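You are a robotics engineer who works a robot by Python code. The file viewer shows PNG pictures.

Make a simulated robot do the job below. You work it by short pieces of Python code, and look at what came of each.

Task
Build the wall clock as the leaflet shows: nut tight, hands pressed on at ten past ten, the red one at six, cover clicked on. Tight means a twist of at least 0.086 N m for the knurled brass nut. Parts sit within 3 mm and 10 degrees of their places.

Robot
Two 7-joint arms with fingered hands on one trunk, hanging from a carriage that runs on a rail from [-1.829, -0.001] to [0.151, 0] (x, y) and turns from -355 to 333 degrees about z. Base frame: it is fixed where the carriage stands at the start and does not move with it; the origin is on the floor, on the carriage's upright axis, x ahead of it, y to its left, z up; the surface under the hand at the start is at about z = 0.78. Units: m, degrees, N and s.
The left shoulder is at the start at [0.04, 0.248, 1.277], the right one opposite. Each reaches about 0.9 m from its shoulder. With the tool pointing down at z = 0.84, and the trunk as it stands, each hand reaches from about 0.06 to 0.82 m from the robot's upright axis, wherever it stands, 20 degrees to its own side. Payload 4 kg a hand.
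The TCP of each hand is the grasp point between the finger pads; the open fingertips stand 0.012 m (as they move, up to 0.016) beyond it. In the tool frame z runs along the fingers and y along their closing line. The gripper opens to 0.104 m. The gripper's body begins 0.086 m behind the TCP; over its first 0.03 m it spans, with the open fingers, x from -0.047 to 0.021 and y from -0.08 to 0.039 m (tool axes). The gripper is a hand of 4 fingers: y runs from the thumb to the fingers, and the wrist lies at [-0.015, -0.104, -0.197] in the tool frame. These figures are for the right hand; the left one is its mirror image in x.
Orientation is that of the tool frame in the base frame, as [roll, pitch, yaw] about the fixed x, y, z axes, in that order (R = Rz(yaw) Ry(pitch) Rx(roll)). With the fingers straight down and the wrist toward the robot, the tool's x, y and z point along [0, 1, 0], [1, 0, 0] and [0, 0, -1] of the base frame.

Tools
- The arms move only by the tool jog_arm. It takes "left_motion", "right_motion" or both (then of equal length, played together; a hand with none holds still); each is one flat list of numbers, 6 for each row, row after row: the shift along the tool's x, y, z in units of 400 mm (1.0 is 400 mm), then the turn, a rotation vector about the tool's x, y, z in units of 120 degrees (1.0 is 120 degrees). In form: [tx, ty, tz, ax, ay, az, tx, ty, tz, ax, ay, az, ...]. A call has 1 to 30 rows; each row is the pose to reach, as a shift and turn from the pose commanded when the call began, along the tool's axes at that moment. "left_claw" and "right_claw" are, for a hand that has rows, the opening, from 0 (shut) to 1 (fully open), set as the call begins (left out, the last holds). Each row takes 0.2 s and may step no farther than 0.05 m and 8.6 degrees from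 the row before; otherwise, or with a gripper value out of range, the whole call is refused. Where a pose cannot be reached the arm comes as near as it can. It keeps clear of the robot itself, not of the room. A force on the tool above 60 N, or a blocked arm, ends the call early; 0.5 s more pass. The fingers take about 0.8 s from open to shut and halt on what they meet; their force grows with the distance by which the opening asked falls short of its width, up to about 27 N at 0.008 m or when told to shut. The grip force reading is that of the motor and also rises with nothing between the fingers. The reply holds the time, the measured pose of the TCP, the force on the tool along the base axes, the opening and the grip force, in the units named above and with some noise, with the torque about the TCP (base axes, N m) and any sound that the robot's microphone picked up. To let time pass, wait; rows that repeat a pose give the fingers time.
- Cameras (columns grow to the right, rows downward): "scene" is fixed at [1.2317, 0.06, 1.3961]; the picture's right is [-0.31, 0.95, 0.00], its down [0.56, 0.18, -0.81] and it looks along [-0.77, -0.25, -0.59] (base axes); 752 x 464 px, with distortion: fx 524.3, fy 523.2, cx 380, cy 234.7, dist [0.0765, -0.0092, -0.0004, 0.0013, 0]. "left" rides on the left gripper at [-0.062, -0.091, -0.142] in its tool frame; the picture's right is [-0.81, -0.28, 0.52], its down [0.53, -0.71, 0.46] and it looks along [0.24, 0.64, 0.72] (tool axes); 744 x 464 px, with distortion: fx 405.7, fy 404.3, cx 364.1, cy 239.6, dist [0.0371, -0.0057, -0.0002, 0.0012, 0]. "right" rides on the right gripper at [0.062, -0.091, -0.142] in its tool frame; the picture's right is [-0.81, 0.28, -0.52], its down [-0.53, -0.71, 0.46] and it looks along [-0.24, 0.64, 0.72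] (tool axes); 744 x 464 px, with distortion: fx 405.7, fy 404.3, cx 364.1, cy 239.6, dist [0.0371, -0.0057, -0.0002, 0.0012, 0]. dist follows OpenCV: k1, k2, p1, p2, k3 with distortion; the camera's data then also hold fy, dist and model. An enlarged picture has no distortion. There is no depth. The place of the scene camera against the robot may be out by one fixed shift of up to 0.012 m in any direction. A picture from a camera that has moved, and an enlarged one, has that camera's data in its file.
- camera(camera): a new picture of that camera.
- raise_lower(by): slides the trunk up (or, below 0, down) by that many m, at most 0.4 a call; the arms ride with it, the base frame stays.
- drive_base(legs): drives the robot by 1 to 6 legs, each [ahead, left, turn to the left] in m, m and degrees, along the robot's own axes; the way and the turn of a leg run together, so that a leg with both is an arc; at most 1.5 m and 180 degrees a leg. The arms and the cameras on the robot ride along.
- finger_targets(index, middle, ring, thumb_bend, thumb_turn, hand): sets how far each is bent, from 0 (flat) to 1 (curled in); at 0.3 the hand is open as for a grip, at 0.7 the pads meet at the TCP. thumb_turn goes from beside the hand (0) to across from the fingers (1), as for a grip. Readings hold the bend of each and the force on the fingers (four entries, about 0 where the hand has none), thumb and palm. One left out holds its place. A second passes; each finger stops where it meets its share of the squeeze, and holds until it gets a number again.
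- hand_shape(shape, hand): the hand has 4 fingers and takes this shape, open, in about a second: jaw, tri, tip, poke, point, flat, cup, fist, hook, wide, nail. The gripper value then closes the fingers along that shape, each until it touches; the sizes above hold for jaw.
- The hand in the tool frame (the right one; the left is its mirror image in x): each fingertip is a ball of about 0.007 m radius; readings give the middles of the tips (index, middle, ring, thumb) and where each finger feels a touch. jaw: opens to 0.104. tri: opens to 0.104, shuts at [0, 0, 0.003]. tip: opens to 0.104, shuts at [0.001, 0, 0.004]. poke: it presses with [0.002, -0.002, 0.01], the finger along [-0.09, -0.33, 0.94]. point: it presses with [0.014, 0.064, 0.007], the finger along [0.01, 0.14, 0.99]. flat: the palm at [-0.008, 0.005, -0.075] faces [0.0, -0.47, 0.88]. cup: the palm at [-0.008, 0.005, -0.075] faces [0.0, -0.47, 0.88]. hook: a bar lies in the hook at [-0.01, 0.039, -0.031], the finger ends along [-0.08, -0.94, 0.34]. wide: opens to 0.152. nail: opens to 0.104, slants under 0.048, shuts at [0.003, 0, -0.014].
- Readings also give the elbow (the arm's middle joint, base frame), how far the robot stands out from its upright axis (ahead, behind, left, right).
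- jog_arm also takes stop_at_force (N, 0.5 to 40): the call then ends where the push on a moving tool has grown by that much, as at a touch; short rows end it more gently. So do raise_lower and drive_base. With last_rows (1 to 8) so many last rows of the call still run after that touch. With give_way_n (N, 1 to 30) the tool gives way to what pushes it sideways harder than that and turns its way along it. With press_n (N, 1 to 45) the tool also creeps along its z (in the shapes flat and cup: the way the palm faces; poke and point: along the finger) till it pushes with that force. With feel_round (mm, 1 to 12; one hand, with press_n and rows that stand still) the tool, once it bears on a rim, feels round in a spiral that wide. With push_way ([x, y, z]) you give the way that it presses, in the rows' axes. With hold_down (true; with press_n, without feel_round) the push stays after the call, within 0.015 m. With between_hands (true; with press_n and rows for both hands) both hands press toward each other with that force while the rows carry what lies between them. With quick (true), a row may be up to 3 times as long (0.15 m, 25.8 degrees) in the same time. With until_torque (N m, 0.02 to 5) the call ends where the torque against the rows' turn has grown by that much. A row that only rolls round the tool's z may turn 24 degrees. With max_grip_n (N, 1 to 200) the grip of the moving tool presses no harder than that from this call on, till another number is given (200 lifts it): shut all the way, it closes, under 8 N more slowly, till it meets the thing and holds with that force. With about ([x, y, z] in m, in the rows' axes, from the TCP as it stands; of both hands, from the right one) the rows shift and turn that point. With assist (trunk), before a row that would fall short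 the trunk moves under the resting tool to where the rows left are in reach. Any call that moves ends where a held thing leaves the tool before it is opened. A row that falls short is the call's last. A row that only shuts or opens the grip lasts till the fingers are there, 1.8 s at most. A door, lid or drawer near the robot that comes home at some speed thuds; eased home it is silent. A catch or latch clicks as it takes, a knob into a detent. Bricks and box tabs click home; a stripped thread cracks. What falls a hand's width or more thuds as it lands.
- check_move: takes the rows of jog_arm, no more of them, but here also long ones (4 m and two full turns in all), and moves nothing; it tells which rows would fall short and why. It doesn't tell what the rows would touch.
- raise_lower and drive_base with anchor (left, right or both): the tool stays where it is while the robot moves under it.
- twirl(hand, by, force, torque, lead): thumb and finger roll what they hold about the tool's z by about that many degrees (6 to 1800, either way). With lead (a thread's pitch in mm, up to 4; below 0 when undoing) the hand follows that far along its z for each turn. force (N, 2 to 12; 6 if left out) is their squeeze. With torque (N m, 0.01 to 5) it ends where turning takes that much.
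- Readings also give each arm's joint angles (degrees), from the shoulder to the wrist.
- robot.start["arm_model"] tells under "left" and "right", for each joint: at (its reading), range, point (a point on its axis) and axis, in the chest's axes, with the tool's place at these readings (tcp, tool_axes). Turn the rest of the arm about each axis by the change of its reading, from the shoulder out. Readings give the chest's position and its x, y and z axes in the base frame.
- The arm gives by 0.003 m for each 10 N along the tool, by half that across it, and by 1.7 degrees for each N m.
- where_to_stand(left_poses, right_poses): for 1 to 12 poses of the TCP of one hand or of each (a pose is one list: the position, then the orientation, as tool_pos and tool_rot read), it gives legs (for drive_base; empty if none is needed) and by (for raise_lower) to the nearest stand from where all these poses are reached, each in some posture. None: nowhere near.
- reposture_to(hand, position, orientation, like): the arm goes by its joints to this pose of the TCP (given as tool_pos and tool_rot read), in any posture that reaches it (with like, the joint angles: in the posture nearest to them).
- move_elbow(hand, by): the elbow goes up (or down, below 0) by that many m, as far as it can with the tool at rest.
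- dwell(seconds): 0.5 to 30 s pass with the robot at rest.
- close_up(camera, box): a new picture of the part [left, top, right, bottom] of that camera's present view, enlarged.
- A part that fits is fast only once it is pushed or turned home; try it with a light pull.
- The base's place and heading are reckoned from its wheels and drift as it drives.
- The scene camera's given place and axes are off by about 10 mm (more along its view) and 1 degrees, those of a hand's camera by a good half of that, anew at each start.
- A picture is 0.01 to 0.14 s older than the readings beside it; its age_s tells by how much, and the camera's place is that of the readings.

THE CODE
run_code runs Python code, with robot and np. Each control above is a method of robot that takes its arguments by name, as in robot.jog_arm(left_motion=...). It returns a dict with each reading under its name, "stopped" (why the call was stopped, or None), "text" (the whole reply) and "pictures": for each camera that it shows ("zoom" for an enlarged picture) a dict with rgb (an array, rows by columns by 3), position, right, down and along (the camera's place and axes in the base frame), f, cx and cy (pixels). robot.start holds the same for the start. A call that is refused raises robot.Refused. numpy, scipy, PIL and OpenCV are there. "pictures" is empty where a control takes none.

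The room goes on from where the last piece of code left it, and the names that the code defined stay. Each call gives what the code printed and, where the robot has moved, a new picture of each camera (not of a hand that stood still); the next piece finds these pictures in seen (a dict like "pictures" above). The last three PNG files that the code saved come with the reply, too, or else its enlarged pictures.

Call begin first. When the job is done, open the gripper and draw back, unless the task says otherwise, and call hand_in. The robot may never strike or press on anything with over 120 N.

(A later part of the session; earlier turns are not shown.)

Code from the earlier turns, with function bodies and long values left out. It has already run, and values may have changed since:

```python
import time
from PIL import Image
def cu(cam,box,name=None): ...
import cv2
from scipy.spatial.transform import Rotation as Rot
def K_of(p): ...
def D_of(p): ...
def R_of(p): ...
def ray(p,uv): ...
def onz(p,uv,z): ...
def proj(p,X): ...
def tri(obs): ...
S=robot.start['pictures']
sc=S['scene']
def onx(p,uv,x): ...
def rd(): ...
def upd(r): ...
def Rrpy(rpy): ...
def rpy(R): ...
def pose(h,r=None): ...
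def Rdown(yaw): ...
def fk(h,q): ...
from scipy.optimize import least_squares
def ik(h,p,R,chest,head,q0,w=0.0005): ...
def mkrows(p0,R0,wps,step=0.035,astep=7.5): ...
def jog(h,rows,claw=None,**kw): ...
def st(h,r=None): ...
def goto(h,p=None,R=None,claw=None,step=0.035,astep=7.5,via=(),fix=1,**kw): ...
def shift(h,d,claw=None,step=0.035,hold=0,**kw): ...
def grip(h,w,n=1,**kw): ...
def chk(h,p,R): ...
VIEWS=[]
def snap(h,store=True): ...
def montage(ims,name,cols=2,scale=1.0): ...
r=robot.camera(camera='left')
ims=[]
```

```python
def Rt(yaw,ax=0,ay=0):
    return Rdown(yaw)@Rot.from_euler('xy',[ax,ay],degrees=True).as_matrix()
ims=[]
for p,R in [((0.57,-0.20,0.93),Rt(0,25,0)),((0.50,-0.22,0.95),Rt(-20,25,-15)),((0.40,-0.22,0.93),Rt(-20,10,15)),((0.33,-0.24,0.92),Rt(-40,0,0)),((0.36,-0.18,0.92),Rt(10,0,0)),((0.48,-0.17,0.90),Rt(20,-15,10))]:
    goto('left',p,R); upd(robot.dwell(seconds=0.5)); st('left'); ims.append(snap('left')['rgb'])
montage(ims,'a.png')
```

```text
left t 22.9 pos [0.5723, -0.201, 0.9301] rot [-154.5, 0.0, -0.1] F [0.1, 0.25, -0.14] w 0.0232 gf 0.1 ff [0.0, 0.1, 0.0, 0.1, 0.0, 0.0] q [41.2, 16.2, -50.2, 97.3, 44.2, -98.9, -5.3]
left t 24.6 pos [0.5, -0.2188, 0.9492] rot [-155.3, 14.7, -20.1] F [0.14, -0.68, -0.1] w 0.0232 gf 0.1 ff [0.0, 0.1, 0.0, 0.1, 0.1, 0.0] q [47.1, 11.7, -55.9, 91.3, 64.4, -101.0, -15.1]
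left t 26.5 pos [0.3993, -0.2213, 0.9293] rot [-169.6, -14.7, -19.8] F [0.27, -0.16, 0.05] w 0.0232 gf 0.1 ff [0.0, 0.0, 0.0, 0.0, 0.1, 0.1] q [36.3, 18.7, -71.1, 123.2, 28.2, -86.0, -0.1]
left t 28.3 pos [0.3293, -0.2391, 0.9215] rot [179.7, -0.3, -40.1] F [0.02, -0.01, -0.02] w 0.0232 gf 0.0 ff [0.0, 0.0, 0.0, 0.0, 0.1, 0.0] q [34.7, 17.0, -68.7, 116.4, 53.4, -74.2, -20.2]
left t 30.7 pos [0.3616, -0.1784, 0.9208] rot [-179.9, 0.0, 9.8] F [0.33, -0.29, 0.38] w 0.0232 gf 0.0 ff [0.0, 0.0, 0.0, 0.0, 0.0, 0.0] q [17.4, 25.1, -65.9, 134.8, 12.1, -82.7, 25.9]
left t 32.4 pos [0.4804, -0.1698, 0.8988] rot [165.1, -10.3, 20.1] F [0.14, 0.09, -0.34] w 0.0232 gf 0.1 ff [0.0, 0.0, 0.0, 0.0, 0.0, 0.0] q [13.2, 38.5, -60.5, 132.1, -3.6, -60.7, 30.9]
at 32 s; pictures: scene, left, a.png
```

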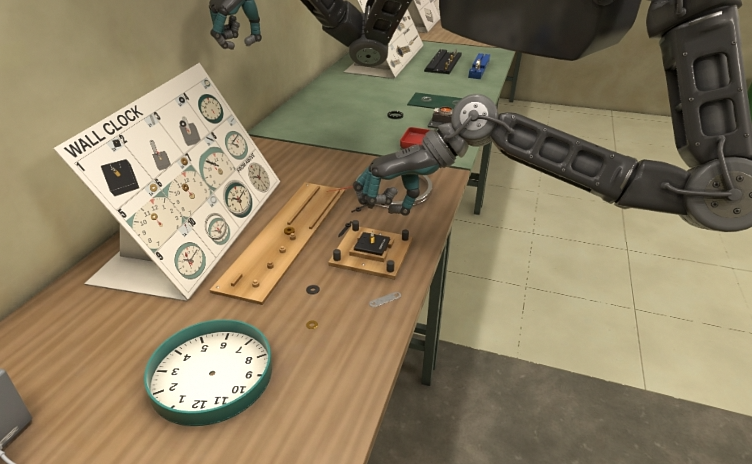

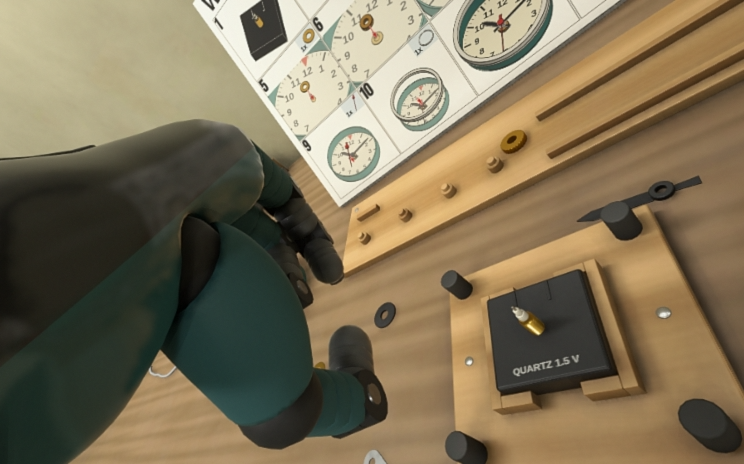

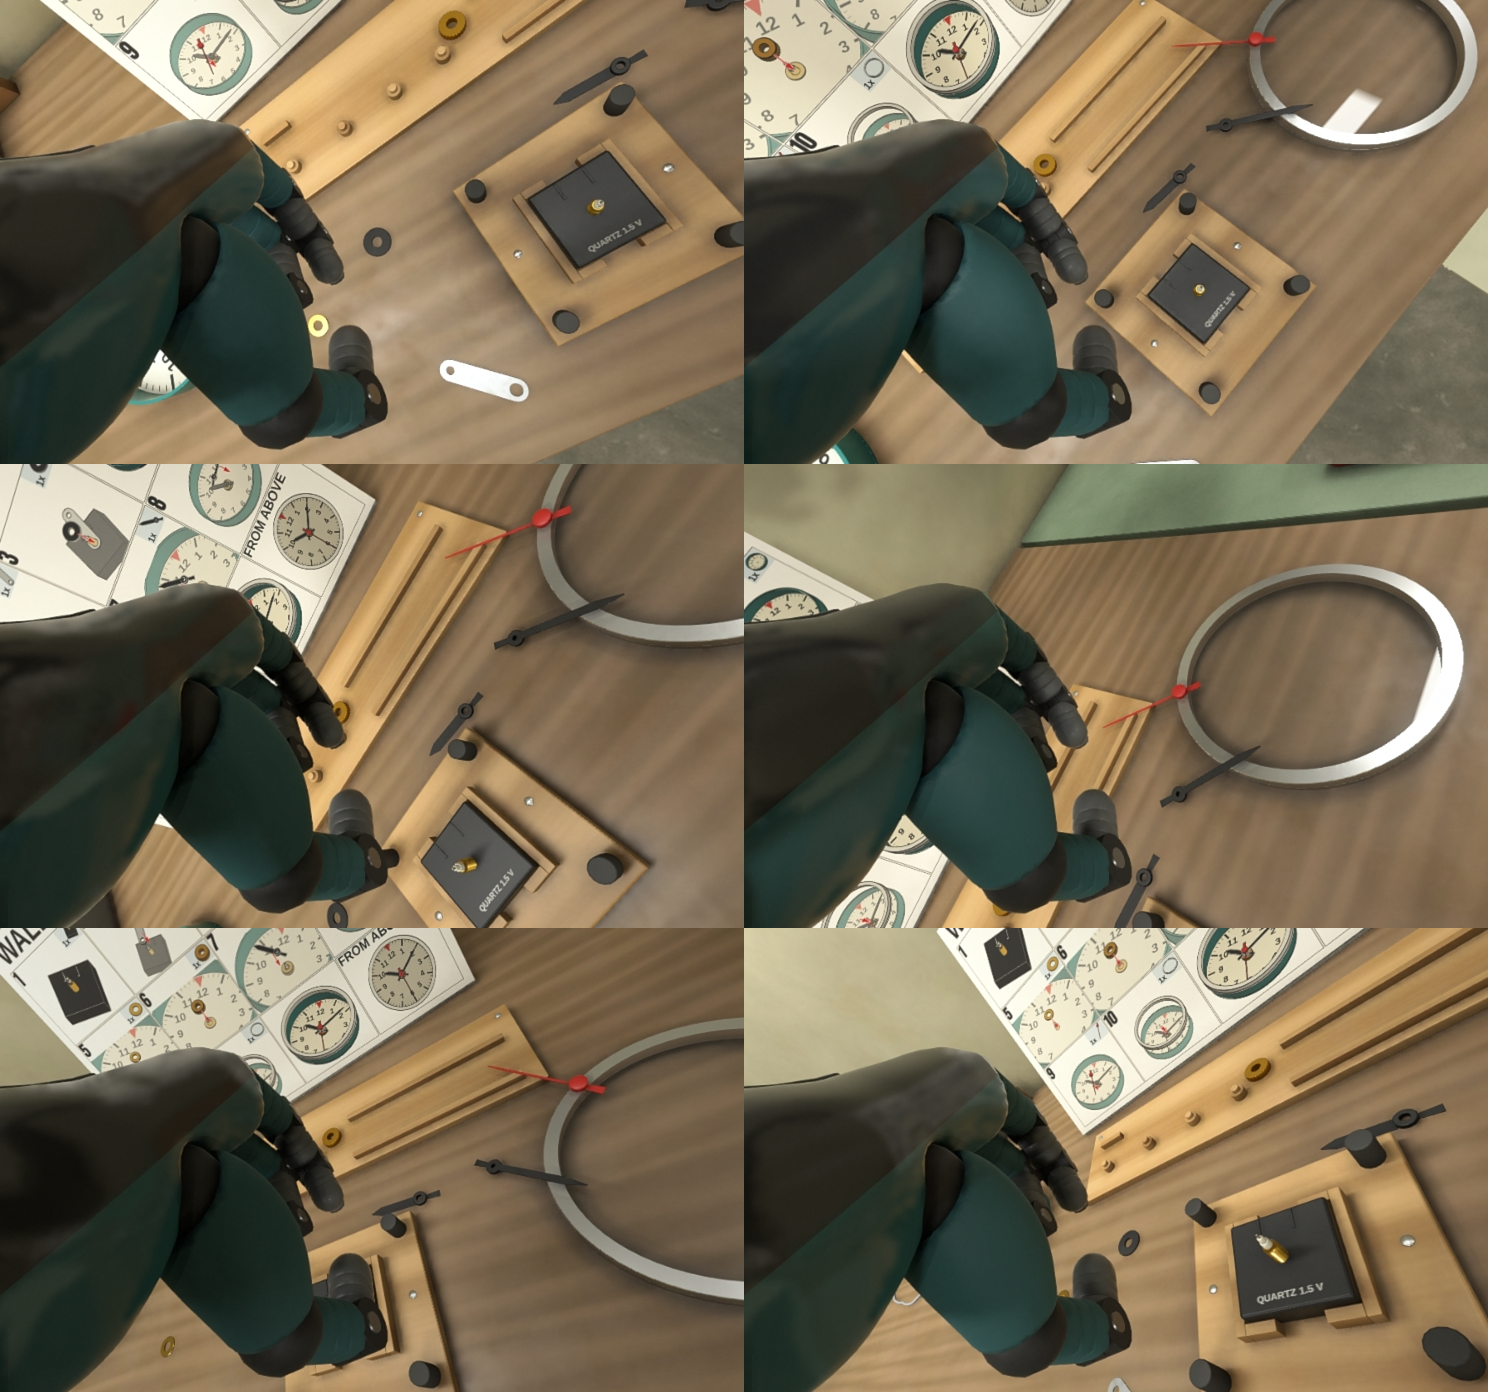

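```python
goto('left',(0.55,0.10,0.98),40); st('left')
ims=[]
goto('right',(0.30,-0.42,1.05),70)
for p,R in [((0.42,-0.33,0.93),Rt(90)),((0.48,-0.28,0.92),Rt(120)),((0.55,-0.22,0.92),Rt(150,10,0)),((0.52,-0.27,0.95),Rt(90,25,10)),((0.40,-0.27,0.93),Rt(50,15,-15)),((0.30,-0.33,0.93),Rt(90,10,0))]:
    goto('right',p,R); upd(robot.dwell(seconds=0.5)); st('right'); ims.append(snap('right')['rgb'])
montage(ims,'a.png')
```

```text
OFF TARGET [-0.0468 -0.1809 -0.0534] 18.61874055182063 ['t: 33.6', 'left_tool_pos: [0.5032, -0.0809, 0.9266]', 'left_tool_rot: [169.7, -5.8, 26.1]']
left t 33.6 pos [0.5032, -0.0809, 0.9266] rot [169.7, -5.8, 26.1] F [0.3, 0.4, 0.9] w 0.0232 gf 0.0 ff [0.0, 0.0, 0.0, 0.0, 0.0, 0.1] q [8.8, 55.6, -51.1, 143.8, 6.9, -62.0, 38.6]
OFF TARGET [-0.0542 -0.1043  0.0135] 7.000713360676853 ['t: 34.5', 'left_tool_pos: [0.5032, -0.0813, 0.9265]', 'left_tool_rot: [169.7, -5.8, 26.1]']
OFF TARGET [-0.1662 -0.1879  0.1269] 26.003677442993954 ['t: 34.9', 'left_tool_pos: [0.5036, -0.081, 0.9265]', 'left_tool_rot: [169.7, -5.8, 26.2]']
right t 35.4 pos [0.2535, -0.5183, 1.0571] rot [-179.6, -0.3, 64.0] F [0.14, 0.46, 0.06] w 0.0234 gf 0.0 ff [0.0, 0.0, 0.0, 0.1, 0.0, 0.0] q [-18.4, 34.0, 39.6, 143.8, 53.3, -97.3, 5.7]
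OFF TARGET [-0.2127 -0.2253  0.1283] 52.601067559028756 ['t: 36.1', 'left_tool_pos: [0.5031, -0.0821, 0.9246]', 'left_tool_rot: [169.8, -5.7, 26.2]']
right t 36.6 pos [0.2673, -0.5052, 1.0484] rot [-179.6, -0.3, 67.4] F [-0.1, -0.22, 0.04] w 0.0234 gf 0.1 ff [0.0, 0.0, 0.1, 0.1, 0.0, 0.0] q [-18.5, 34.2, 36.0, 144.0, 52.8, -95.4, 4.7]
right t 40.1 pos [0.5486, -0.2186, 0.9219] rot [-170.3, 0.2, 150.4] F [0.32, -0.04, 0.09] w 0.0234 gf 0.0 ff [0.0, 0.0, 0.0, 0.0, 0.1, 0.0] q [34.8, 14.2, -44.9, 97.8, 53.0, -90.0, -36.8]
right t 42.8 pos [0.5207, -0.2693, 0.9514] rot [-154.8, -10.0, 89.8] F [-0.03, -0.09, -0.32] w 0.0234 gf 0.0 ff [0.0, 0.0, 0.0, 0.1, 0.0, 0.1] q [31.4, 13.0, -34.3, 102.5, 38.6, -105.6, 16.7]
right t 45.2 pos [0.4002, -0.2707, 0.9294] rot [-164.9, 14.8, 50.1] F [0.47, -0.13, 0.54] w 0.0234 gf 0.0 ff [0.0, 0.1, 0.1, 0.1, 0.1, 0.0] q [50.8, 34.4, -78.0, 127.1, 35.4, -115.1, 87.1]
OFF TARGET [ 0.042   0.0245 -0.0013] 17.655783917555013 ['t: 46.5', 'left_tool_pos: [0.504, -0.0802, 0.9262]', 'left_tool_rot: [169.8, -5.7, 26.2]']
right t 47.0 pos [0.3416, -0.3058, 0.9286] rot [-166.8, 5.9, 73.8] F [-0.25, 0.39, -0.31] w 0.0234 gf 0.1 ff [0.0, 0.1, 0.0, 0.1, 0.1, 0.0] q [49.5, 61.3, -80.2, 143.8, 33.6, -86.0, 67.2]
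at 47 s; pictures: scene, right, left, a.png
```

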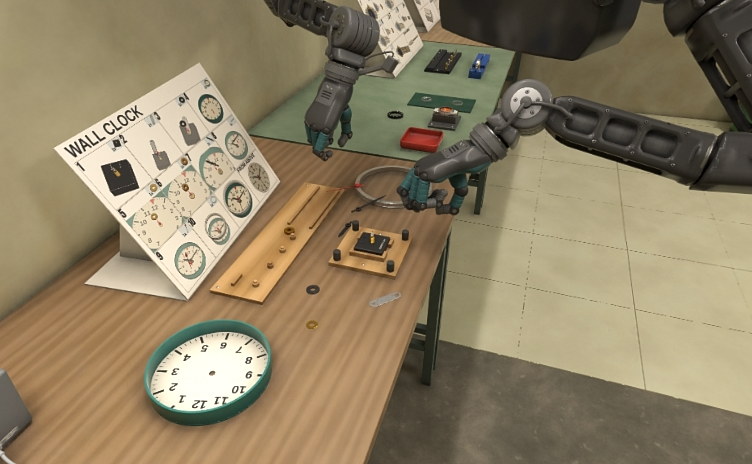

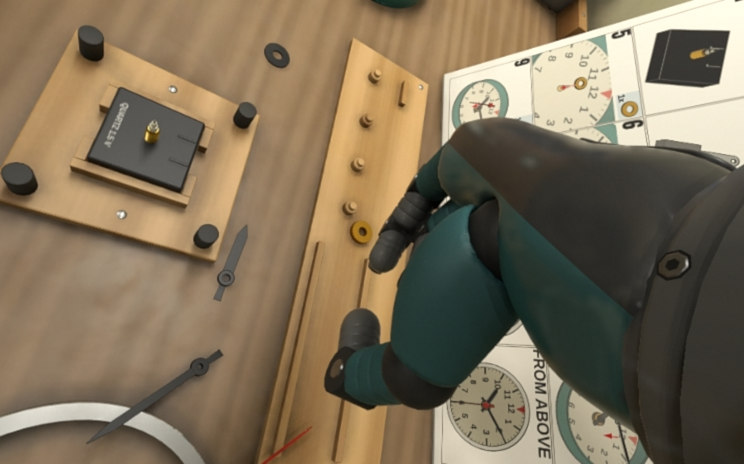

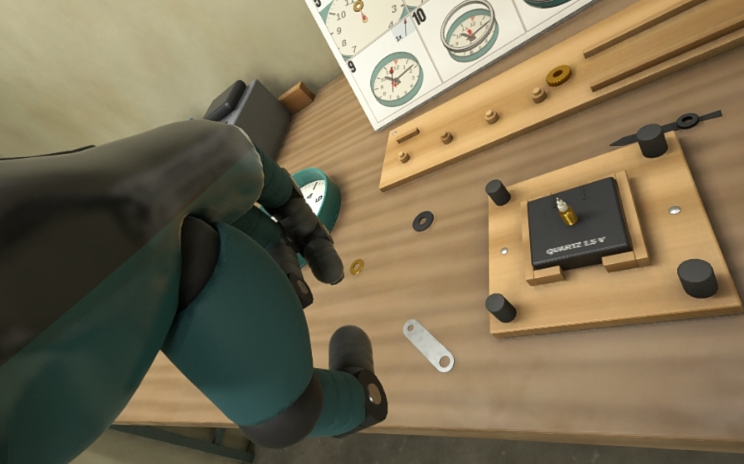

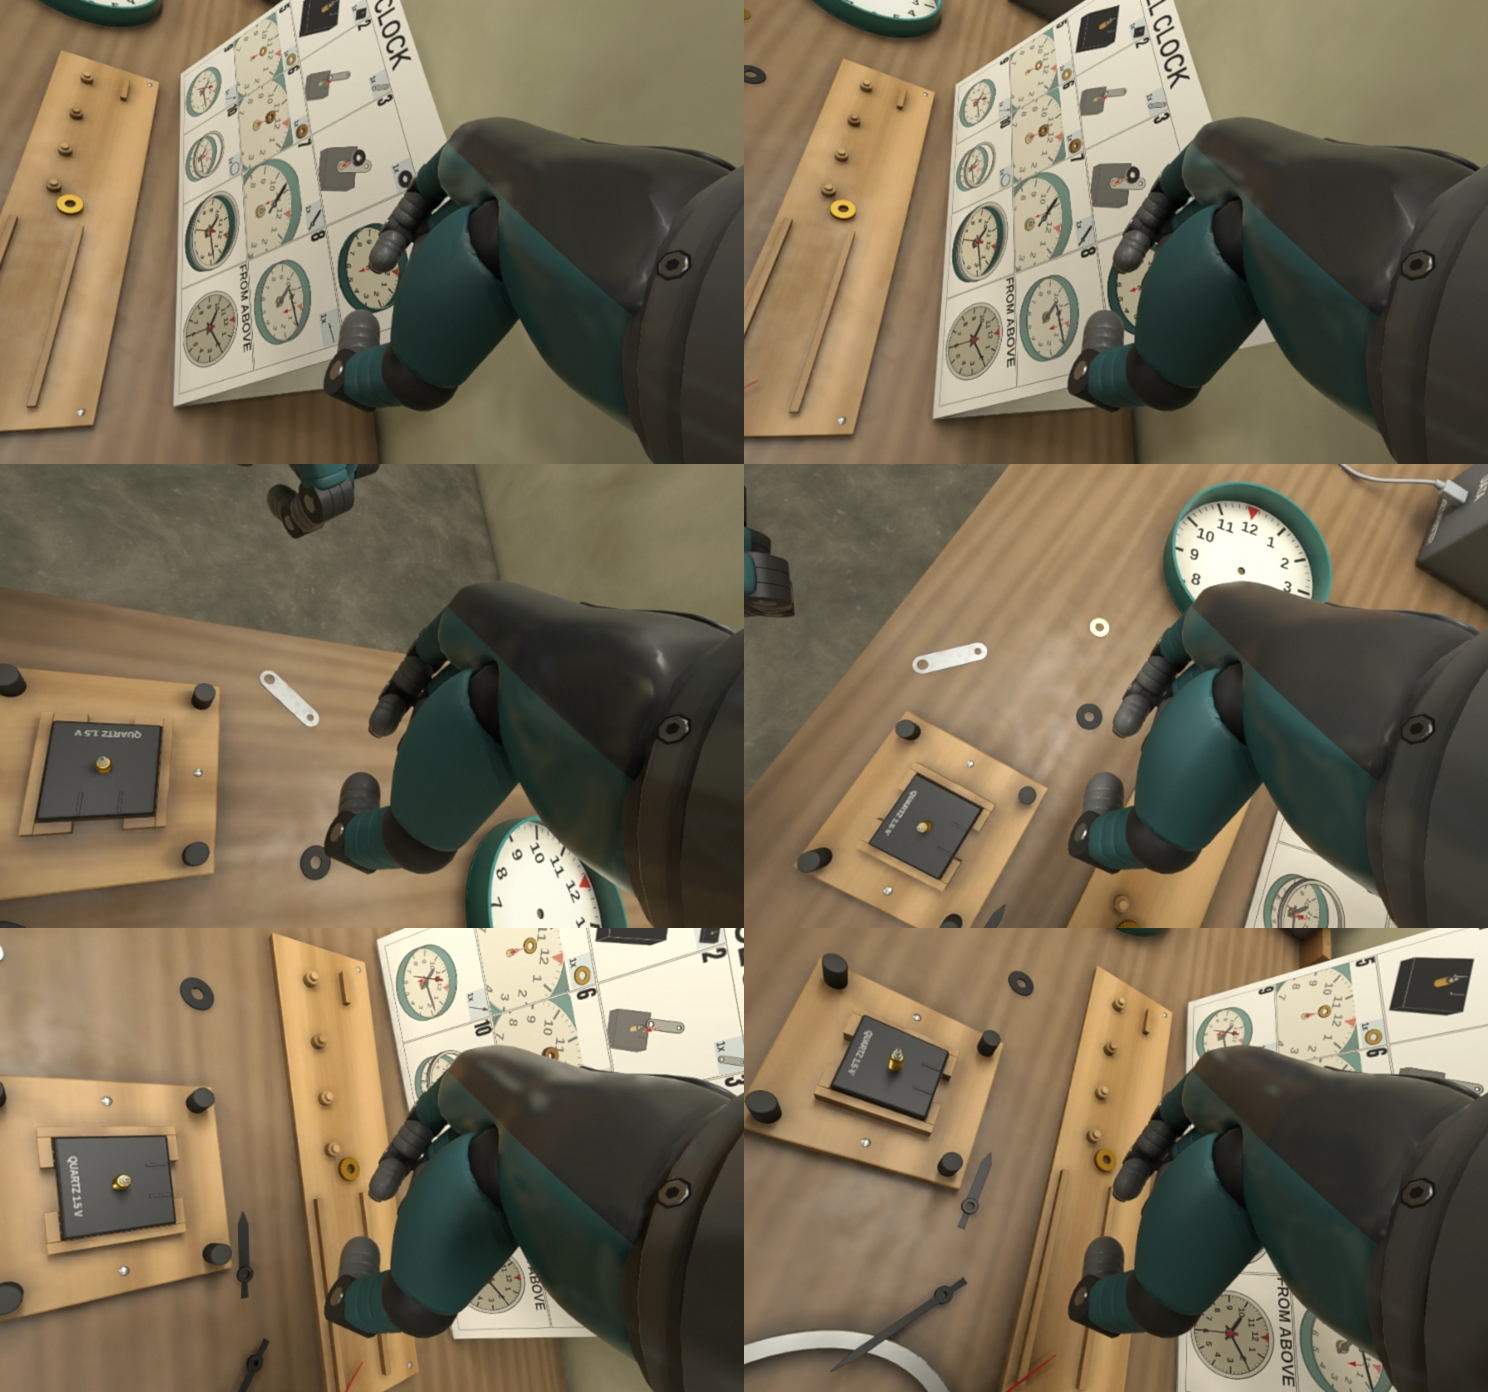

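```python
class Off(Exception): pass
def goto(h,p=None,R=None,claw=None,step=0.035,astep=7.5,via=(),**kw):
    p0,R0=pose(h); p=p0 if p is None else np.array(p,float); R=R0 if R is None else R
    if np.isscalar(R): R=Rdown(R)
    rows=mkrows(p0,R0,list(via)+[(p,R)],step,astep)
    while len(rows)>30:
        assert not via
        r=jog(h,rows[:20],claw,**kw)
        if r['stopped']: raise Off(r['text'])
        p0,R0=pose(h); n0=len(rows); rows=mkrows(p0,R0,[(p,R)],step,astep)
        if len(rows)>n0-15: raise Off(r['text'])
    r=jog(h,rows,claw,**kw)
    if r['stopped']:
        if 'stop_at_force' in kw: return r
        raise Off(r['text'])
    p1,R1=pose(h); e=np.linalg.norm(p1-p); ea=np.degrees(Rot.from_matrix(R1@R.T).magnitude())
    if e>0.006 or ea>2.5: raise Off(str((p1-p,ea))+r['text'])
    return r
for v in VIEWS:
    print(v['hand'],v['tR'].T@(v['position']-v['tp']),np.round(rpy(v['tR'].T@R_of(v)),2))
# masks
def handmask(h):
    m=np.full((464,744),255,np.uint8)
    poly=np.array([[744,150],[600,128],[490,108],[450,120],[400,175],[360,250],[360,290],[330,310],[315,390],[345,420],[440,425],[520,335],[560,400],[620,464],[744,464]])
    if h=='left': poly=np.array([[0,145],[140,122],[230,110],[270,140],[320,200],[352,265],[350,310],[380,330],[398,400],[370,440],[280,458],[235,440],[165,365],[130,410],[60,464],[0,464]])
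    cv2.fillPoly(m,[poly.astype(np.int32)],0); return m
sift=cv2.SIFT_create(contrastThreshold=0.015)
try:
    aff=cv2.AffineFeature_create(sift,maxTilt=2); print('asift')
except Exception as e: print(e); aff=sift
t0=time.time()
def feats(v):
    g=cv2.cvtColor(v['rgb'],cv2.COLOR_RGB2GRAY)
    m=handmask(v['hand']) if v['hand']!='scene' else None
    k,d=aff.detectAndCompute(g,m)
    v['kp']=np.array([x.pt for x in k]); v['des']=d; v['ksz']=np.array([x.size for x in k])
for v in VIEWS: feats(v)
print([len(v['kp']) for v in VIEWS],time.time()-t0)
```

```text
left [-0.061  -0.0911 -0.1411] [  32.14  -31.1  -161.28]
left [-0.0623 -0.0917 -0.1427] [  32.21  -31.11 -161.25]
left [-0.0617 -0.0923 -0.143 ] [  32.01  -31.19 -161.27]
left [-0.0607 -0.0899 -0.1416] [  32.26  -31.16 -161.4 ]
left [-0.0624 -0.0927 -0.1404] [  32.26  -31.3  -161.26]
left [-0.0621 -0.0898 -0.1422] [  32.23  -31.17 -161.38]
left [-0.0611 -0.092  -0.1431] [  32.41  -31.08 -161.33]
left [-0.0626 -0.0931 -0.1414] [  32.16  -31.3  -161.33]
left [-0.0635 -0.0904 -0.1424] [  32.09  -31.26 -161.26]
left [-0.0615 -0.0922 -0.1437] [  32.16  -31.04 -161.22]
right [ 0.0634 -0.0896 -0.1426] [ 32.19  31.09 161.28]
right [ 0.0642 -0.0914 -0.1411] [ 32.18  31.09 161.2 ]
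right [ 0.0626 -0.0885 -0.1428] [ 32.19  31.02 161.25]
right [ 0.062  -0.0893 -0.1422] [ 32.26  31.1  161.21]
right [ 0.0654 -0.0909 -0.1415] [ 32.14  31.23 161.28]
right [ 0.0648 -0.0896 -0.1427] [ 32.03  31.14 161.23]
asift
[5962, 3328, 5263, 7319, 4560, 6014, 6173, 2271, 6521, 7062, 8540, 8814, 3422, 5177, 6708, 6469] 23.27282476425171
at 47 s; pictures: none, as the robot has not moved
```

```python
def norm_pts(v,uv):
    n=cv2.undistortPoints(np.array(uv,float).reshape(-1,1,2),K_of(v),D_of(v))[:,0]
    d=np.c_[n,np.ones(len(n))]; return d/np.linalg.norm(d,axis=1)[:,None]
def pairdist(o1,d1,o2,d2):
    b=o2-o1; n=np.cross(d1,d2); nn=np.linalg.norm(n,axis=1)
    e=(n@b)/nn
    t1=np.einsum('ij,ij->i',np.cross(b,d2),n)/nn**2; t2=np.einsum('ij,ij->i',np.cross(b,d1),n)/nn**2
    return e,t1,t2
MATCH={}
fl=cv2.FlannBasedMatcher(dict(algorithm=1,trees=4),dict(checks=40))
def matchpair(i,j,tol=0.01):
    a,b=VIEWS[i],VIEWS[j]
    ms=fl.knnMatch(a['des'],b['des'],k=4)
    g=[]
    for m in ms:
        m0=m[0]; oth=[x for x in m[1:] if np.linalg.norm(b['kp'][x.trainIdx]-b['kp'][m0.trainIdx])>4]
        if a['ksz'][m0.queryIdx]>14: continue
        if m0.distance<220 and (not oth or m0.distance<0.72*oth[0].distance): g.append((m0.queryIdx,m0.trainIdx))
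    if len(g)<8: return
    g=np.array(g); ua=a['kp'][g[:,0]]; ub=b['kp'][g[:,1]]
    _,ix=np.unique(np.round(ua/3),axis=0,return_index=True); ua=ua[ix];ub=ub[ix]
    da=norm_pts(a,ua); db=norm_pts(b,ub)
    e,t1,t2=pairdist(a['position'],da@R_of(a).T,b['position'],db@R_of(b).T)
    X=a['position']+(da@R_of(a).T)*t1[:,None]
    ok=(abs(e)<tol)&(t1>0.1)&(t2>0.1)&(X[:,2]>0.74)&(X[:,2]<1.1)
    if ok.sum()>=6: MATCH[(i,j)]=(da[ok],db[ok],ua[ok],ub[ok])
t0=time.time()
for i in range(len(VIEWS)):
    for j in range(i+1,len(VIEWS)):
        if np.linalg.norm(VIEWS[i]['position']-VIEWS[j]['position'])>0.04: matchpair(i,j)
print(time.time()-t0,{k:len(v[0]) for k,v in MATCH.items()})
def camposes(x,mode):
    out=[]
    for v in VIEWS:
        k=0 if v['hand']=='left' else 6
        if mode=='cam': o,R=v['position'],R_of(v)
        else:
            s=-1 if v['hand']=='left' else 1
            o=v['tp']+v['tR']@np.array([s*0.062,-0.091,-0.142]); R=v['tR']@Rrpy([32.2,s*31.15,s*161.3])
        out.append((o+R@x[k:k+3],R@Rot.from_rotvec(x[k+3:k+6]).as_matrix()))
    return out
def resid(cp):
    res=[]
    for (i,j),(da,db,_,_) in MATCH.items():
        e,t1,t2=pairdist(cp[i][0],da@cp[i][1].T,cp[j][0],db@cp[j][1].T)
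        res.append(e/np.sqrt(t1**2+t2**2)*405)
    return np.concatenate(res)
for mode in ['cam','tool']:
    s=least_squares(lambda x:resid(camposes(x,mode)),np.zeros(12),loss='cauchy',f_scale=0.7,x_scale=0.003)
    print(mode,s.x[:3]*1000,np.degrees(s.x[3:6]),s.x[6:9]*1000,np.degrees(s.x[9:]),np.median(abs(s.fun)),np.median(abs(resid(camposes(np.zeros(12),mode)))))
```

```text
20.284650325775146 {(0, 1): 346, (0, 2): 351, (0, 3): 132, (0, 4): 195, (0, 5): 65, (0, 6): 209, (0, 8): 32, (0, 9): 217, (0, 10): 19, (0, 11): 32, (0, 12): 105, (0, 13): 155, (0, 14): 376, (0, 15): 232, (1, 2): 107, (1, 3): 50, (1, 4): 94, (1, 5): 53, (1, 6): 160, (1, 8): 16, (1, 9): 112, (1, 12): 96, (1, 13): 90, (1, 14): 207, (1, 15): 203, (2, 3): 343, (2, 4): 330, (2, 5): 81, (2, 6): 117, (2, 7): 30, (2, 8): 33, (2, 9): 374, (2, 10): 51, (2, 11): 64, (2, 12): 72, (2, 13): 140, (2, 14): 326, (2, 15): 128, (3, 4): 251, (3, 5): 317, (3, 6): 97, (3, 7): 72, (3, 8): 468, (3, 9): 911, (3, 10): 202, (3, 11): 133, (3, 12): 61, (3, 13): 137, (3, 14): 155, (3, 15): 97, (4, 6): 80, (4, 7): 13, (4, 8): 23, (4, 9): 215, (4, 10): 40, (4, 11): 30, (4, 12): 120, (4, 13): 159, (4, 14): 219, (4, 15): 76, (5, 6): 160, (5, 7): 80, (5, 8): 297, (5, 9): 247, (5, 10): 120, (5, 11): 96, (5, 12): 80, (5, 13): 150, (5, 14): 111, (5, 15): 82, (6, 8): 552, (6, 9): 142, (6, 10): 386, (6, 11): 376, (6, 12): 29, (6, 13): 13, (6, 14): 156, (6, 15): 318, (7, 8): 126, (7, 9): 54, (7, 10): 19, (7, 11): 18, (7, 14): 26, (7, 15): 10, (8, 9): 386, (8, 10): 387, (8, 11): 378, (8, 14): 80, (8, 15): 227, (9, 10): 258, (9, 11): 227, (9, 12): 50, (9, 13): 101, (9, 14): 501, (9, 15): 236, (10, 13): 19, (10, 14): 281, (10, 15): 311, (11, 13): 28, (11, 14): 292, (11, 15): 363, (12, 13): 305, (12, 14): 50, (12, 15): 40, (13, 14): 83, (13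, 15): 45, (14, 15): 507}
cam [-0.9927 -1.5394  2.7002] [-0.364   1.1858  0.0268] [ 5.182   5.4519 -8.8791] [ 0.0886 -0.2865  0.1655] 0.6858530394646727 2.053689307405029
tool [ 1.1999 -0.5474  2.622 ] [-0.3004  0.7841 -0.0821] [ 3.0682  3.8973 -8.8673] [ 0.2958 -0.2298  0.003 ] 0.528854046869779 1.884733798293499
at 47 s; pictures: none, as the robot has not moved
```

```python
from scipy.sparse import lil_matrix
def nominal(v):
    s=-1 if v['hand']=='left' else 1
    return v['tp']+v['tR']@np.array([s*0.062,-0.091,-0.142]), v['tR']@Rrpy([32.2,s*31.15,s*161.3])
N=len(VIEWS)
NOM=[nominal(v) for v in VIEWS]
def cps(x):
    out=[]
    for n,v in enumerate(VIEWS):
        k=0 if v['hand']=='left' else 6
        o,R=NOM[n]; d=x[12+6*n:18+6*n]
        dR=Rot.from_rotvec(d[3:]).as_matrix()
        o2=o+R@x[k:k+3]; o2=v['tp']+dR@(o2-v['tp'])+d[:3]
        out.append((o2,dR@R@Rot.from_rotvec(x[k+3:k+6]).as_matrix()))
    return out
def f(x):
    d=x[12:].reshape(-1,6)
    return np.r_[resid(cps(x))/0.3,(d[:,:3]/0.001).ravel()*0.5,(d[:,3:]/np.radians(0.2)).ravel()*0.5]
def robust(x,w): 
    r=f(x); r[:len(w)]*=w; return r
x=np.r_[s.x,np.zeros(6*N)]
nres=len(resid(cps(x)))
for it,c in enumerate([1.0,0.5,0.35]):
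    r=resid(cps(x)); w=1/np.sqrt(1+(r/c)**2)*(abs(r)<6*c)
    s2=least_squares(robust,x,args=(w,),x_scale=0.002,max_nfev=6); x=s2.x
    print(np.median(abs(resid(cps(x)))))
print(x[:3]*1000,np.degrees(x[3:6]),x[6:9]*1000,np.degrees(x[9:12]))
for n,v in enumerate(VIEWS):
    d=x[12+6*n:18+6*n]; print(n,v['hand'],np.round(d[:3]*1000,1),np.round(np.degrees(d[3:]),2),' camdiff',np.round((v['position']-NOM[n][0])*1000,1),np.round(np.degrees(Rot.from_matrix(R_of(v)@NOM[n][1].T).as_rotvec()),2))
XBA=x
```

```text
0.4313490722662102
0.4187773917300852
0.41574456881219535
[ 1.0474 -0.7654  2.3134] [-0.2522  0.805  -0.0152] [ 3.9421  4.1653 -9.28  ] [ 0.2737 -0.2972  0.0559]
0 left [0.2 0.  0. ] [0.03 0.05 0.13]  camdiff [ 0.4  0.9 -0.9] [0.01 0.07 0.01]
1 left [ 0.4  0.1 -0.3] [-0.04 -0.04  0.03]  camdiff [-0.7 -0.3  0.7] [-0.04  0.01 -0.06]
2 left [-0.6  0.1  0.1] [-0.06 -0.    0.06]  camdiff [-0.4  1.2  1. ] [ 0.17 -0.    0.07]
3 left [ 0.7 -0.2  0.5] [ 0.06  0.03 -0.03]  camdiff [ 1.1 -1.3 -0.4] [-0.05  0.02  0.07]
4 left [-0.6  0.5  0.5] [ 0.02  0.13 -0.15]  camdiff [-0.4  2.2 -0.7] [-0.09 -0.08 -0.11]
5 left [-0.6 -0.7 -0.3] [ 0.1  -0.01 -0.  ]  camdiff [-0.6 -1.1 -0.3] [-0.03 -0.03  0.05]
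6 left [ 0.8 -0.3  0.4] [ 0.07  0.02 -0.03]  camdiff [0.8 0.6 1.4] [-0.07  0.17 -0.09]
7 left [ 0.1  1.  -1.8] [-0.43 -0.08  0.05]  camdiff [ 0.9  2.  -0.6] [-0.11 -0.11  0.05]
8 left [-0.4 -0.5 -0.1] [0.07 0.02 0.04]  camdiff [-1.4 -0.9  0.4] [ 0.08 -0.12  0.02]
9 left [0.1 0.4 1. ] [ 0.02  0.1  -0.07]  camdiff [-0.3  1.6  1.4] [ 0.05  0.1  -0.07]
10 right [-0.  -0.2 -0.1] [-0.05 -0.07  0.01]  camdiff [1.8 0.7 0.6] [0.06 0.   0.02]
11 right [-0.3 -0.5 -0.3] [ 0.05 -0.04  0.1 ]  camdiff [ 0.5  2.2 -0.9] [0.06 0.02 0.09]
12 right [-0.4  0.1 -0.3] [0.02 0.02 0.01]  camdiff [0.8 2.6 0.3] [0.02 0.13 0.03]
13 right [-0.3 -0.2 -0.3] [-0.03 -0.07 -0.01]  camdiff [ 1.6  0.1 -0.6] [ 0.11 -0.04  0.07]
14 right [ 0.4  0.3 -0. ] [-0.04  0.08 -0.02]  camdiff [ 2.   2.5 -1.3] [-0.05  0.08  0.  ]
15 right [0.4 0.2 0.9] [ 0.05  0.11 -0.11]  camdiff [2.3 2.3 0.1] [ 0.    0.15 -0.03]
at 47 s; pictures: none, as the robot has not moved
```

```python
HE={'left':XBA[:6].copy(),'right':XBA[6:12].copy()}
SCN={'o':np.array(sc['position']),'R':R_of(sc)}
def cal(p,d=None):
    q=dict(p); h=p['hand']
    if h=='scene': o,R=SCN['o'],SCN['R']
    else:
        o,R=nominal(p); x=HE[h]; o=o+R@x[:3]; R=R@Rot.from_rotvec(x[3:]).as_matrix()
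    q['position']=o; q['right'],q['down'],q['along']=R.T
    return q
CV=[cal(v) for v in VIEWS]
off=[(0,0),(744,0),(0,464),(744,464),(0,0),(744,0),(0,464),(744,464),(0,928),(744,928)]+[(0,0),(744,0),(0,464),(744,464),(0,928),(744,928)]
clicks=dict(
 rubber={0:(466.5,201),1:(1309,121),2:(430.5,723),3:(1181.5,763.5),4:(377.5,241.5),9:(1129,1243),13:(1089,716),14:(197,993),15:(1021,983)},
 brass={0:(387,204.5),1:(1221,97),2:(342,765),4:(318,325.5),13:(1099.5,627)},
 s1={0:(509,296.5),1:(1290.5,243),2:(546,804),3:(1340,747.5),4:(518,254.5),5:(1154.5,344),9:(1213.5,1289.5),12:(198,772.5),13:(970.5,764),14:(107,1101),15:(917,1017.5)},
 s2={0:(672,378.5),1:(1421,402),4:(668,168.5),5:(1237,246),6:(529,801.5),8:(413,1295),9:(1408,1241),13:(887.5,890.5),14:(124.5,1271),15:(866,1142)},
 hsmall={0:(398.5,300.5),1:(1178,203),2:(414,872.5),3:(1286,902),4:(450,370.5),12:(310.5,717),13:(978,651.5)},
 hbig={0:(406.5,350.5),1:(1162,254),4:(516.5,389.5),12:(269.5,679),13:(922.5,664)},
 nut={0:(714,121),2:(622,561.5),3:(1233,573),4:(452,23),5:(1044,164),9:(1257,1068),10:(70,203),14:(348,1168),15:(1106,1160)},
 dial={0:(355.5,113),13:(1241.5,571),12:(540.5,913)},
 hour={4:(620,66),5:(1179,177),6:(466,711),7:(1144.5,877),8:(420,1197.5),9:(1406,1117),14:(245,1273),15:(970,1206)},
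 minute={5:(1226,124.5),6:(516,638),7:(1180,794),8:(494,1167),14:(254,1363),15:(943,1295)},
 sec={5:(1256,39),6:(542,517),7:(1180,691),8:(578,1082)},
 hourtip={2:(688,682),4:(554,103),5:(1143.5,212),6:(430.5,754),8:(373,1214),9:(1321,1149),14:(242.5,1211),15:(989,1152)},
 mintip={5:(1312,104.5),6:(624,594.5),7:(1260,746),8:(587,1184.5),15:(831,1371)},
 sectip={5:(1173,46),6:(446,557.5),7:(1104,726.5),8:(488,1066.5),14:(362,1362),15:(1055,1355)},
)
LM={}
for n,c in clicks.items():
    obs=[(CV[i],(u-off[i][0],v-off[i][1])) for i,(u,v) in c.items()]
    X,e=tri(obs); LM[n]=X; print(n,X,np.round(np.array(e)*1000,1))
```

```text
rubber [ 0.5783 -0.2601  0.7803] [0.7 0.4 0.6 0.7 1.1 0.3 0.8 0.5 0.6]
brass [ 0.6597 -0.2272  0.7788] [0.6 0.7 0.1 0.9 1. ]
s1 [ 0.4933 -0.195   0.7887] [0.4 0.4 0.3 1.2 1.2 1.4 0.1 0.5 0.6 0.6 0.5]
s2 [ 0.3892 -0.1949  0.789 ] [0.6 0.7 1.5 1.  0.3 1.2 0.3 1.3 1.  0.4]
hsmall [ 0.579  -0.1472  0.7819] [0.7 0.7 0.7 1.1 1.4 0.6 0.6]
hbig [ 0.5458 -0.1156  0.7793] [0.5 0.9 0.8 0.4 1.1]
nut [ 0.4382 -0.371   0.7921] [1.3 0.7 1.1 1.6 0.8 0.3 0.9 1.4 0.8]
dial [ 0.7923 -0.3227  0.7855] [0.8 0.2 0.9]
hour [ 0.3683 -0.2719  0.7801] [0.8 0.8 0.9 0.8 0.9 0.8 0.1 0.5]
minute [ 0.3046 -0.2704  0.7833] [0.4 0.2 0.7 1.2 0.2 0.7]
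sec [ 0.2298 -0.299   0.7979] [1.1 0.5 0.7 0.6]
hourtip [ 0.4139 -0.2754  0.7791] [0.5 1.3 0.8 1.4 0.5 0.4 0.4 1.4]
mintip [ 0.2573 -0.2229  0.7999] [0.5 0.5 1.  0.6 0.4]
sectip [ 0.2773 -0.3549  0.7964] [0.6 0.6 1.1 1.3 0.4 0.5]
at 47 s; pictures: none, as the robot has not moved
```

```python
def zoom(h,X,half=None,name=None,mag=6):
    """zoomed picture centred on 3D point X; calibrated"""
    base=dict(S['scene'] if h=='scene' else S[h]); base['hand']=h
    if h!='scene': base['tp'],base['tR']=pose(h)
    c=cal(base); u,v=proj(c,X)
    W,H=(752,464) if h=='scene' else (744,464)
    hw=W/mag/2; hh=H/mag/2
    l=int(round(np.clip(u-hw,0,W-2*hw-1))); t=int(round(np.clip(v-hh,0,H-2*hh-1)))
    p=robot.close_up(camera=h,box=[l,t,l+int(2*hw),t+int(2*hh)])['pictures']['zoom']
    p['hand']=h
    if h!='scene': p['tp'],p['tR']=pose(h)
    p=cal(p)
    if name: Image.fromarray(p['rgb']).save(name)
    return p
def mark(p,pts,col=(0,255,0),img=None,r=5):
    im=p['rgb'].copy() if img is None else img
    for X in np.atleast_2d(pts):
        u,v=proj(p,X)
        if abs(u)<5000 and abs(v)<5000:
            cv2.drawMarker(im,(int(round(u)),int(round(v))),col,cv2.MARKER_CROSS,2*r+1,1)
    return im
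def fitscene(obs):
    o0=np.array(sc['position']);R0=R_of(sc)
    def f(x):
        SCN['o']=o0+x[:3];SCN['R']=R0@Rot.from_rotvec(x[3:]).as_matrix()
        r=[(proj(cal(p),X)-uv)/p['f']*1000/0.6 for p,uv,X in obs]
        return np.r_[np.concatenate(r),x[:3]/0.012,x[3:]/0.017]
    s=least_squares(f,np.zeros(6),x_scale=0.01); r=f(s.x)
    print(s.x[:3]*1000,np.degrees(s.x[3:]),np.round(r[:-6].reshape(-1,2)*0.6,1).tolist())
sc['hand']='scene'
SOBS=[(sc,np.array(uv),LM[n]) for n,uv in dict(rubber=(313,289.5),brass=(312,324.5),dial=(212,373),nut=(294,228),hsmall=(374,304),hbig=(396,296),sec=(358,185.5),minute=(358.5,208.5),hour=(348,223.5)).items() if n!='nut']
fitscene(SOBS)
SH=np.array([0.4412,-0.195,0.815])
zs=[zoom(h,SH) for h in ['scene','left','right']]
for z,n in zip(zs,'abc'): Image.fromarray(z['rgb']).save(n+'.png')
print([ (z['f'],z['rgb'].shape) for z in zs])
```

```text
[-21.9123  -5.3046  -5.9467] [0.8621 1.1207 0.0123] [[-0.8, 0.7], [-1.4, 3.7], [0.8, -2.3], [-0.4, -1.8], [1.9, -0.7], [-0.6, -2.5], [0.5, -0.1], [-0.1, 3.1]]
[(3120.0, (459, 752, 3)), (2437.5, (462, 744, 3)), (2432.3, (462, 744, 3))]
at 47 s; pictures: a.png, b.png, c.png
```

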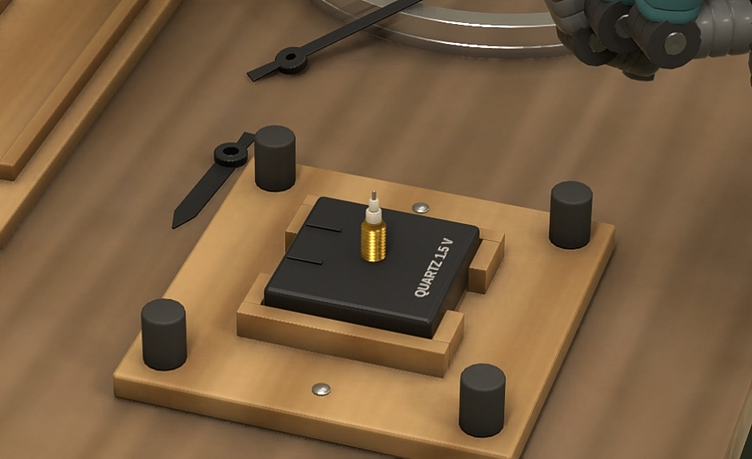

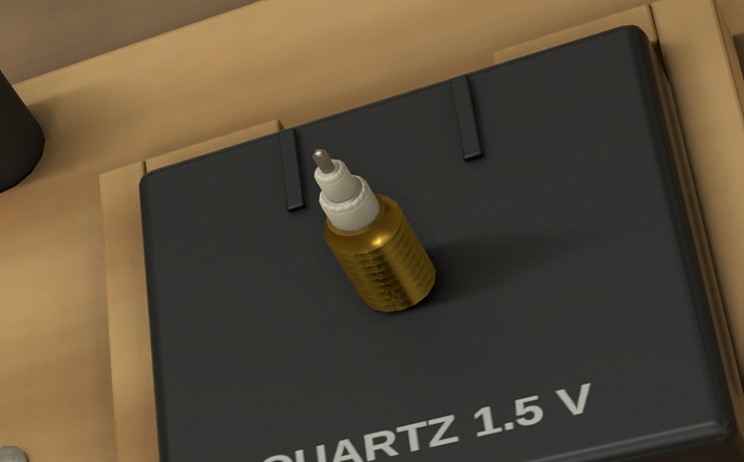

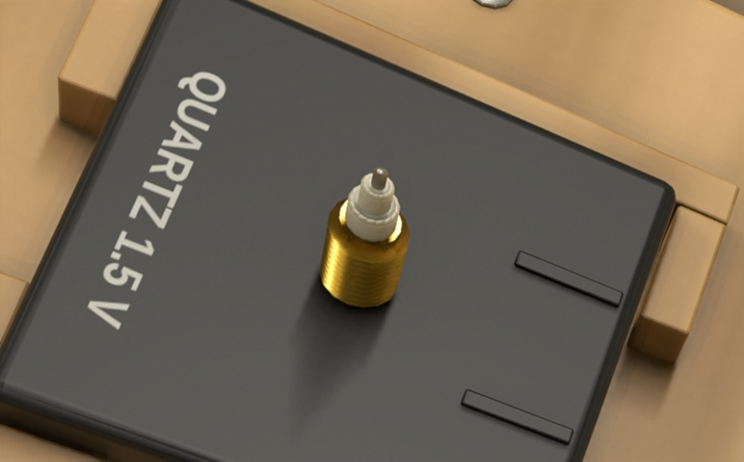

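```python
zS,zL,zR=zs
for n,(a,b) in dict(pin=((319,153),(380.5,172)),Ain=((296.5,207),(518,259)),Aout=((288,130),(620,297)),Bin=((473,157),(465,398)),Bout=((459,77),(571,435))).items():
    X,e=tri([(zL,a),(zR,b)]); LM[n]=X; print(n,X,np.array(e)*1000)
z1=zoom('scene',(0.61,-0.2,0.78),name='a.png',mag=5)
z2=zoom('scene',LM['dial'],name='b.png')
z3=zoom('scene',(0.33,-0.34,0.79),name='c.png')
```

```text
pin [ 0.4417 -0.1952  0.8292] [0.601 0.601]
Ain [ 0.4513 -0.2095  0.8045] [0.6199 0.6199]
Aout [ 0.4513 -0.221   0.805 ] [0.4248 0.4248]
Bin [ 0.4323 -0.2096  0.8043] [0.6458 0.6458]
Bout [ 0.4323 -0.2212  0.8049] [0.5264 0.5264]
at 47 s; pictures: a.png, b.png, c.png
```

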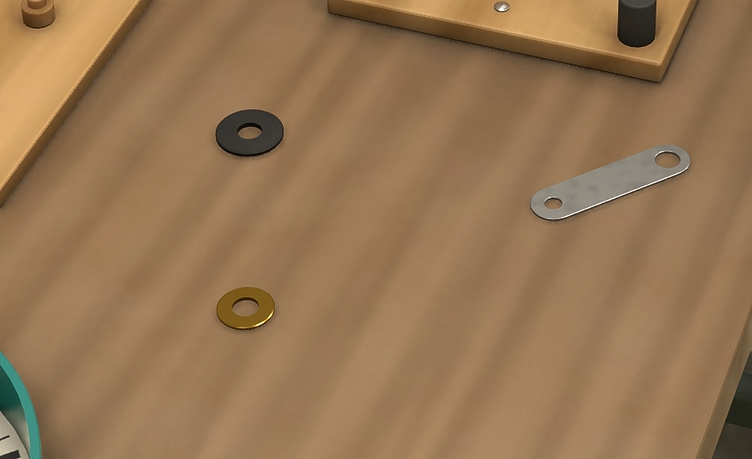

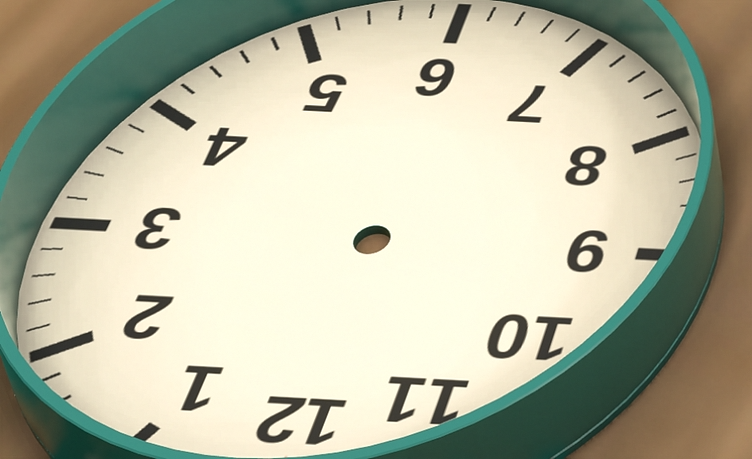

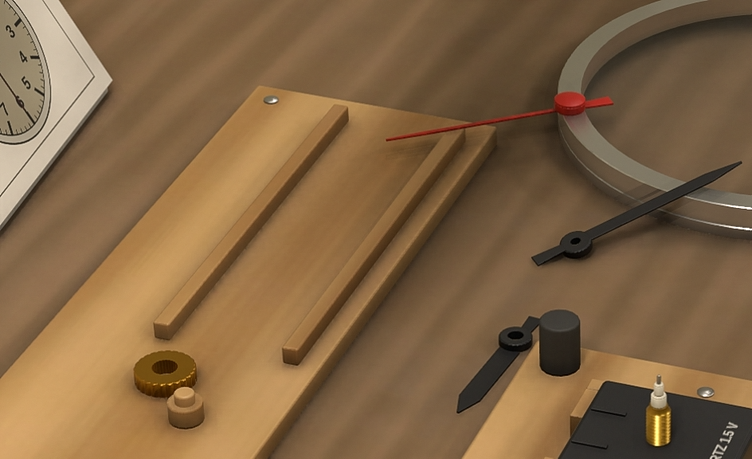

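```python
SOBS=[(z1,(249.5,131),LM['rubber']),(z1,(245.5,306.5),LM['brass']),(z1,(553,202.5),LM['hsmall']),(z1,(667,159),LM['hbig']),(z1,(502,7),LM['s1']),
 (z2,(371.5,239.5),LM['dial']),(z3,(165,367),LM['nut']),(z3,(569.5,100),LM['sec']),(z3,(576,241),LM['minute']),(z3,(515,336),LM['hour']),(z3,(742,162),LM['mintip']),(z3,(386,140),LM['sectip']),(z3,(458,412),LM['hourtip']),
 (zS,(374,192),LM['pin']),(zS,(321,389),LM['s1']),(zS,(420.5,207.5),LM['s2'])]
SOBS=[(p,np.array(uv),X) for p,uv,X in SOBS]
fitscene(SOBS)
z1,z2,z3,zS=[cal(z) for z in (z1,z2,z3,zS)]
def wid(p,a,b,z): return np.linalg.norm(onz(p,a,z)-onz(p,b,z))*1000
print('rubber',wid(z1,(216,132),(284,131),0.78),wid(z1,(237,131),(262,131),0.78))
print('brass',wid(z1,(216.5,307),(275,306),0.78),wid(z1,(232,306.5),(259,306.5),0.78))
print('hanger holes',wid(z1,(544,203),(562,202),0.78),wid(z1,(654.5,159),(680,159),0.78),wid(z1,(553,202.5),(667,159),0.78))
print('dial hole',wid(z2,(353,242),(390.5,237),0.785))
print('nut',wid(z3,(134,368),(196,367),0.792),wid(z3,(153,367),(177,367),0.792))
print('hubs',wid(z3,(554,102),(585,102),0.797),wid(z3,(560,241),(592,241),0.783),wid(z3,(499,336),(532,336),0.782))
print('thread',wid(zS,(360.5,240),(386.5,240),0.812))
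print('dial 6, 3, 9',onz(z2,(464,5),0.7835),onz(z2,(52,223),0.7835),onz(z2,(371.5,239.5),0.7835))
def circ(c,r,n=60): 
    a=np.linspace(0,2*np.pi,n); return np.array(c)+np.c_[r*np.cos(a),r*np.sin(a),0*a]
def polyl(p,pts,img=None,col=(0,255,0)):
    im=p['rgb'].copy() if img is None else img
    uv=proj(p,pts); cv2.polylines(im,[np.round(uv*16).astype(np.int32)],False,col,1,cv2.LINE_AA,4); return im
ims=[]
P=LM['pin']
for z in (zS,zL,zR):
    im=z['rgb'].copy()
    for r_,zz in [(0.004,0.804),(0.004,0.817),(0.0027,0.822),(0.0018,0.826)]:
        polyl(z,circ((P[0],P[1],zz),r_),im)
    ims.append(im)
montage(ims,'a.png')
```

```text
[-19.8772  -3.2197 -10.1004] [1.1078 1.0669 0.3074] [[-0.4, 0.9], [-1.1, 3.3], [0.5, -1.8], [1.2, 0.5], [0.0, 0.0], [0.7, -2.7], [-0.7, 1.2], [0.3, -0.9], [0.4, -0.0], [-0.7, 1.4], [-0.4, -1.0], [0.5, -0.8], [-0.4, 0.3], [-0.6, -0.1], [0.2, 0.2], [0.4, -0.5]]
rubber 23.81021634851419 8.772714781016537
brass 18.90812832729044 8.745204332356229
hanger holes 6.141252096275326 8.858033914016696 45.340254074591506
dial hole 8.842853113647745
nut 20.753627051547088 8.062744559664203
hubs 11.814298731916825 11.627945161747535 11.46724283223498
thread 8.258817198100958
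dial 6, 3, 9 [ 0.7169 -0.3426  0.7835] [ 0.8125 -0.4002  0.7835] [ 0.7934 -0.323   0.7835]
at 47 s; pictures: a.png
```

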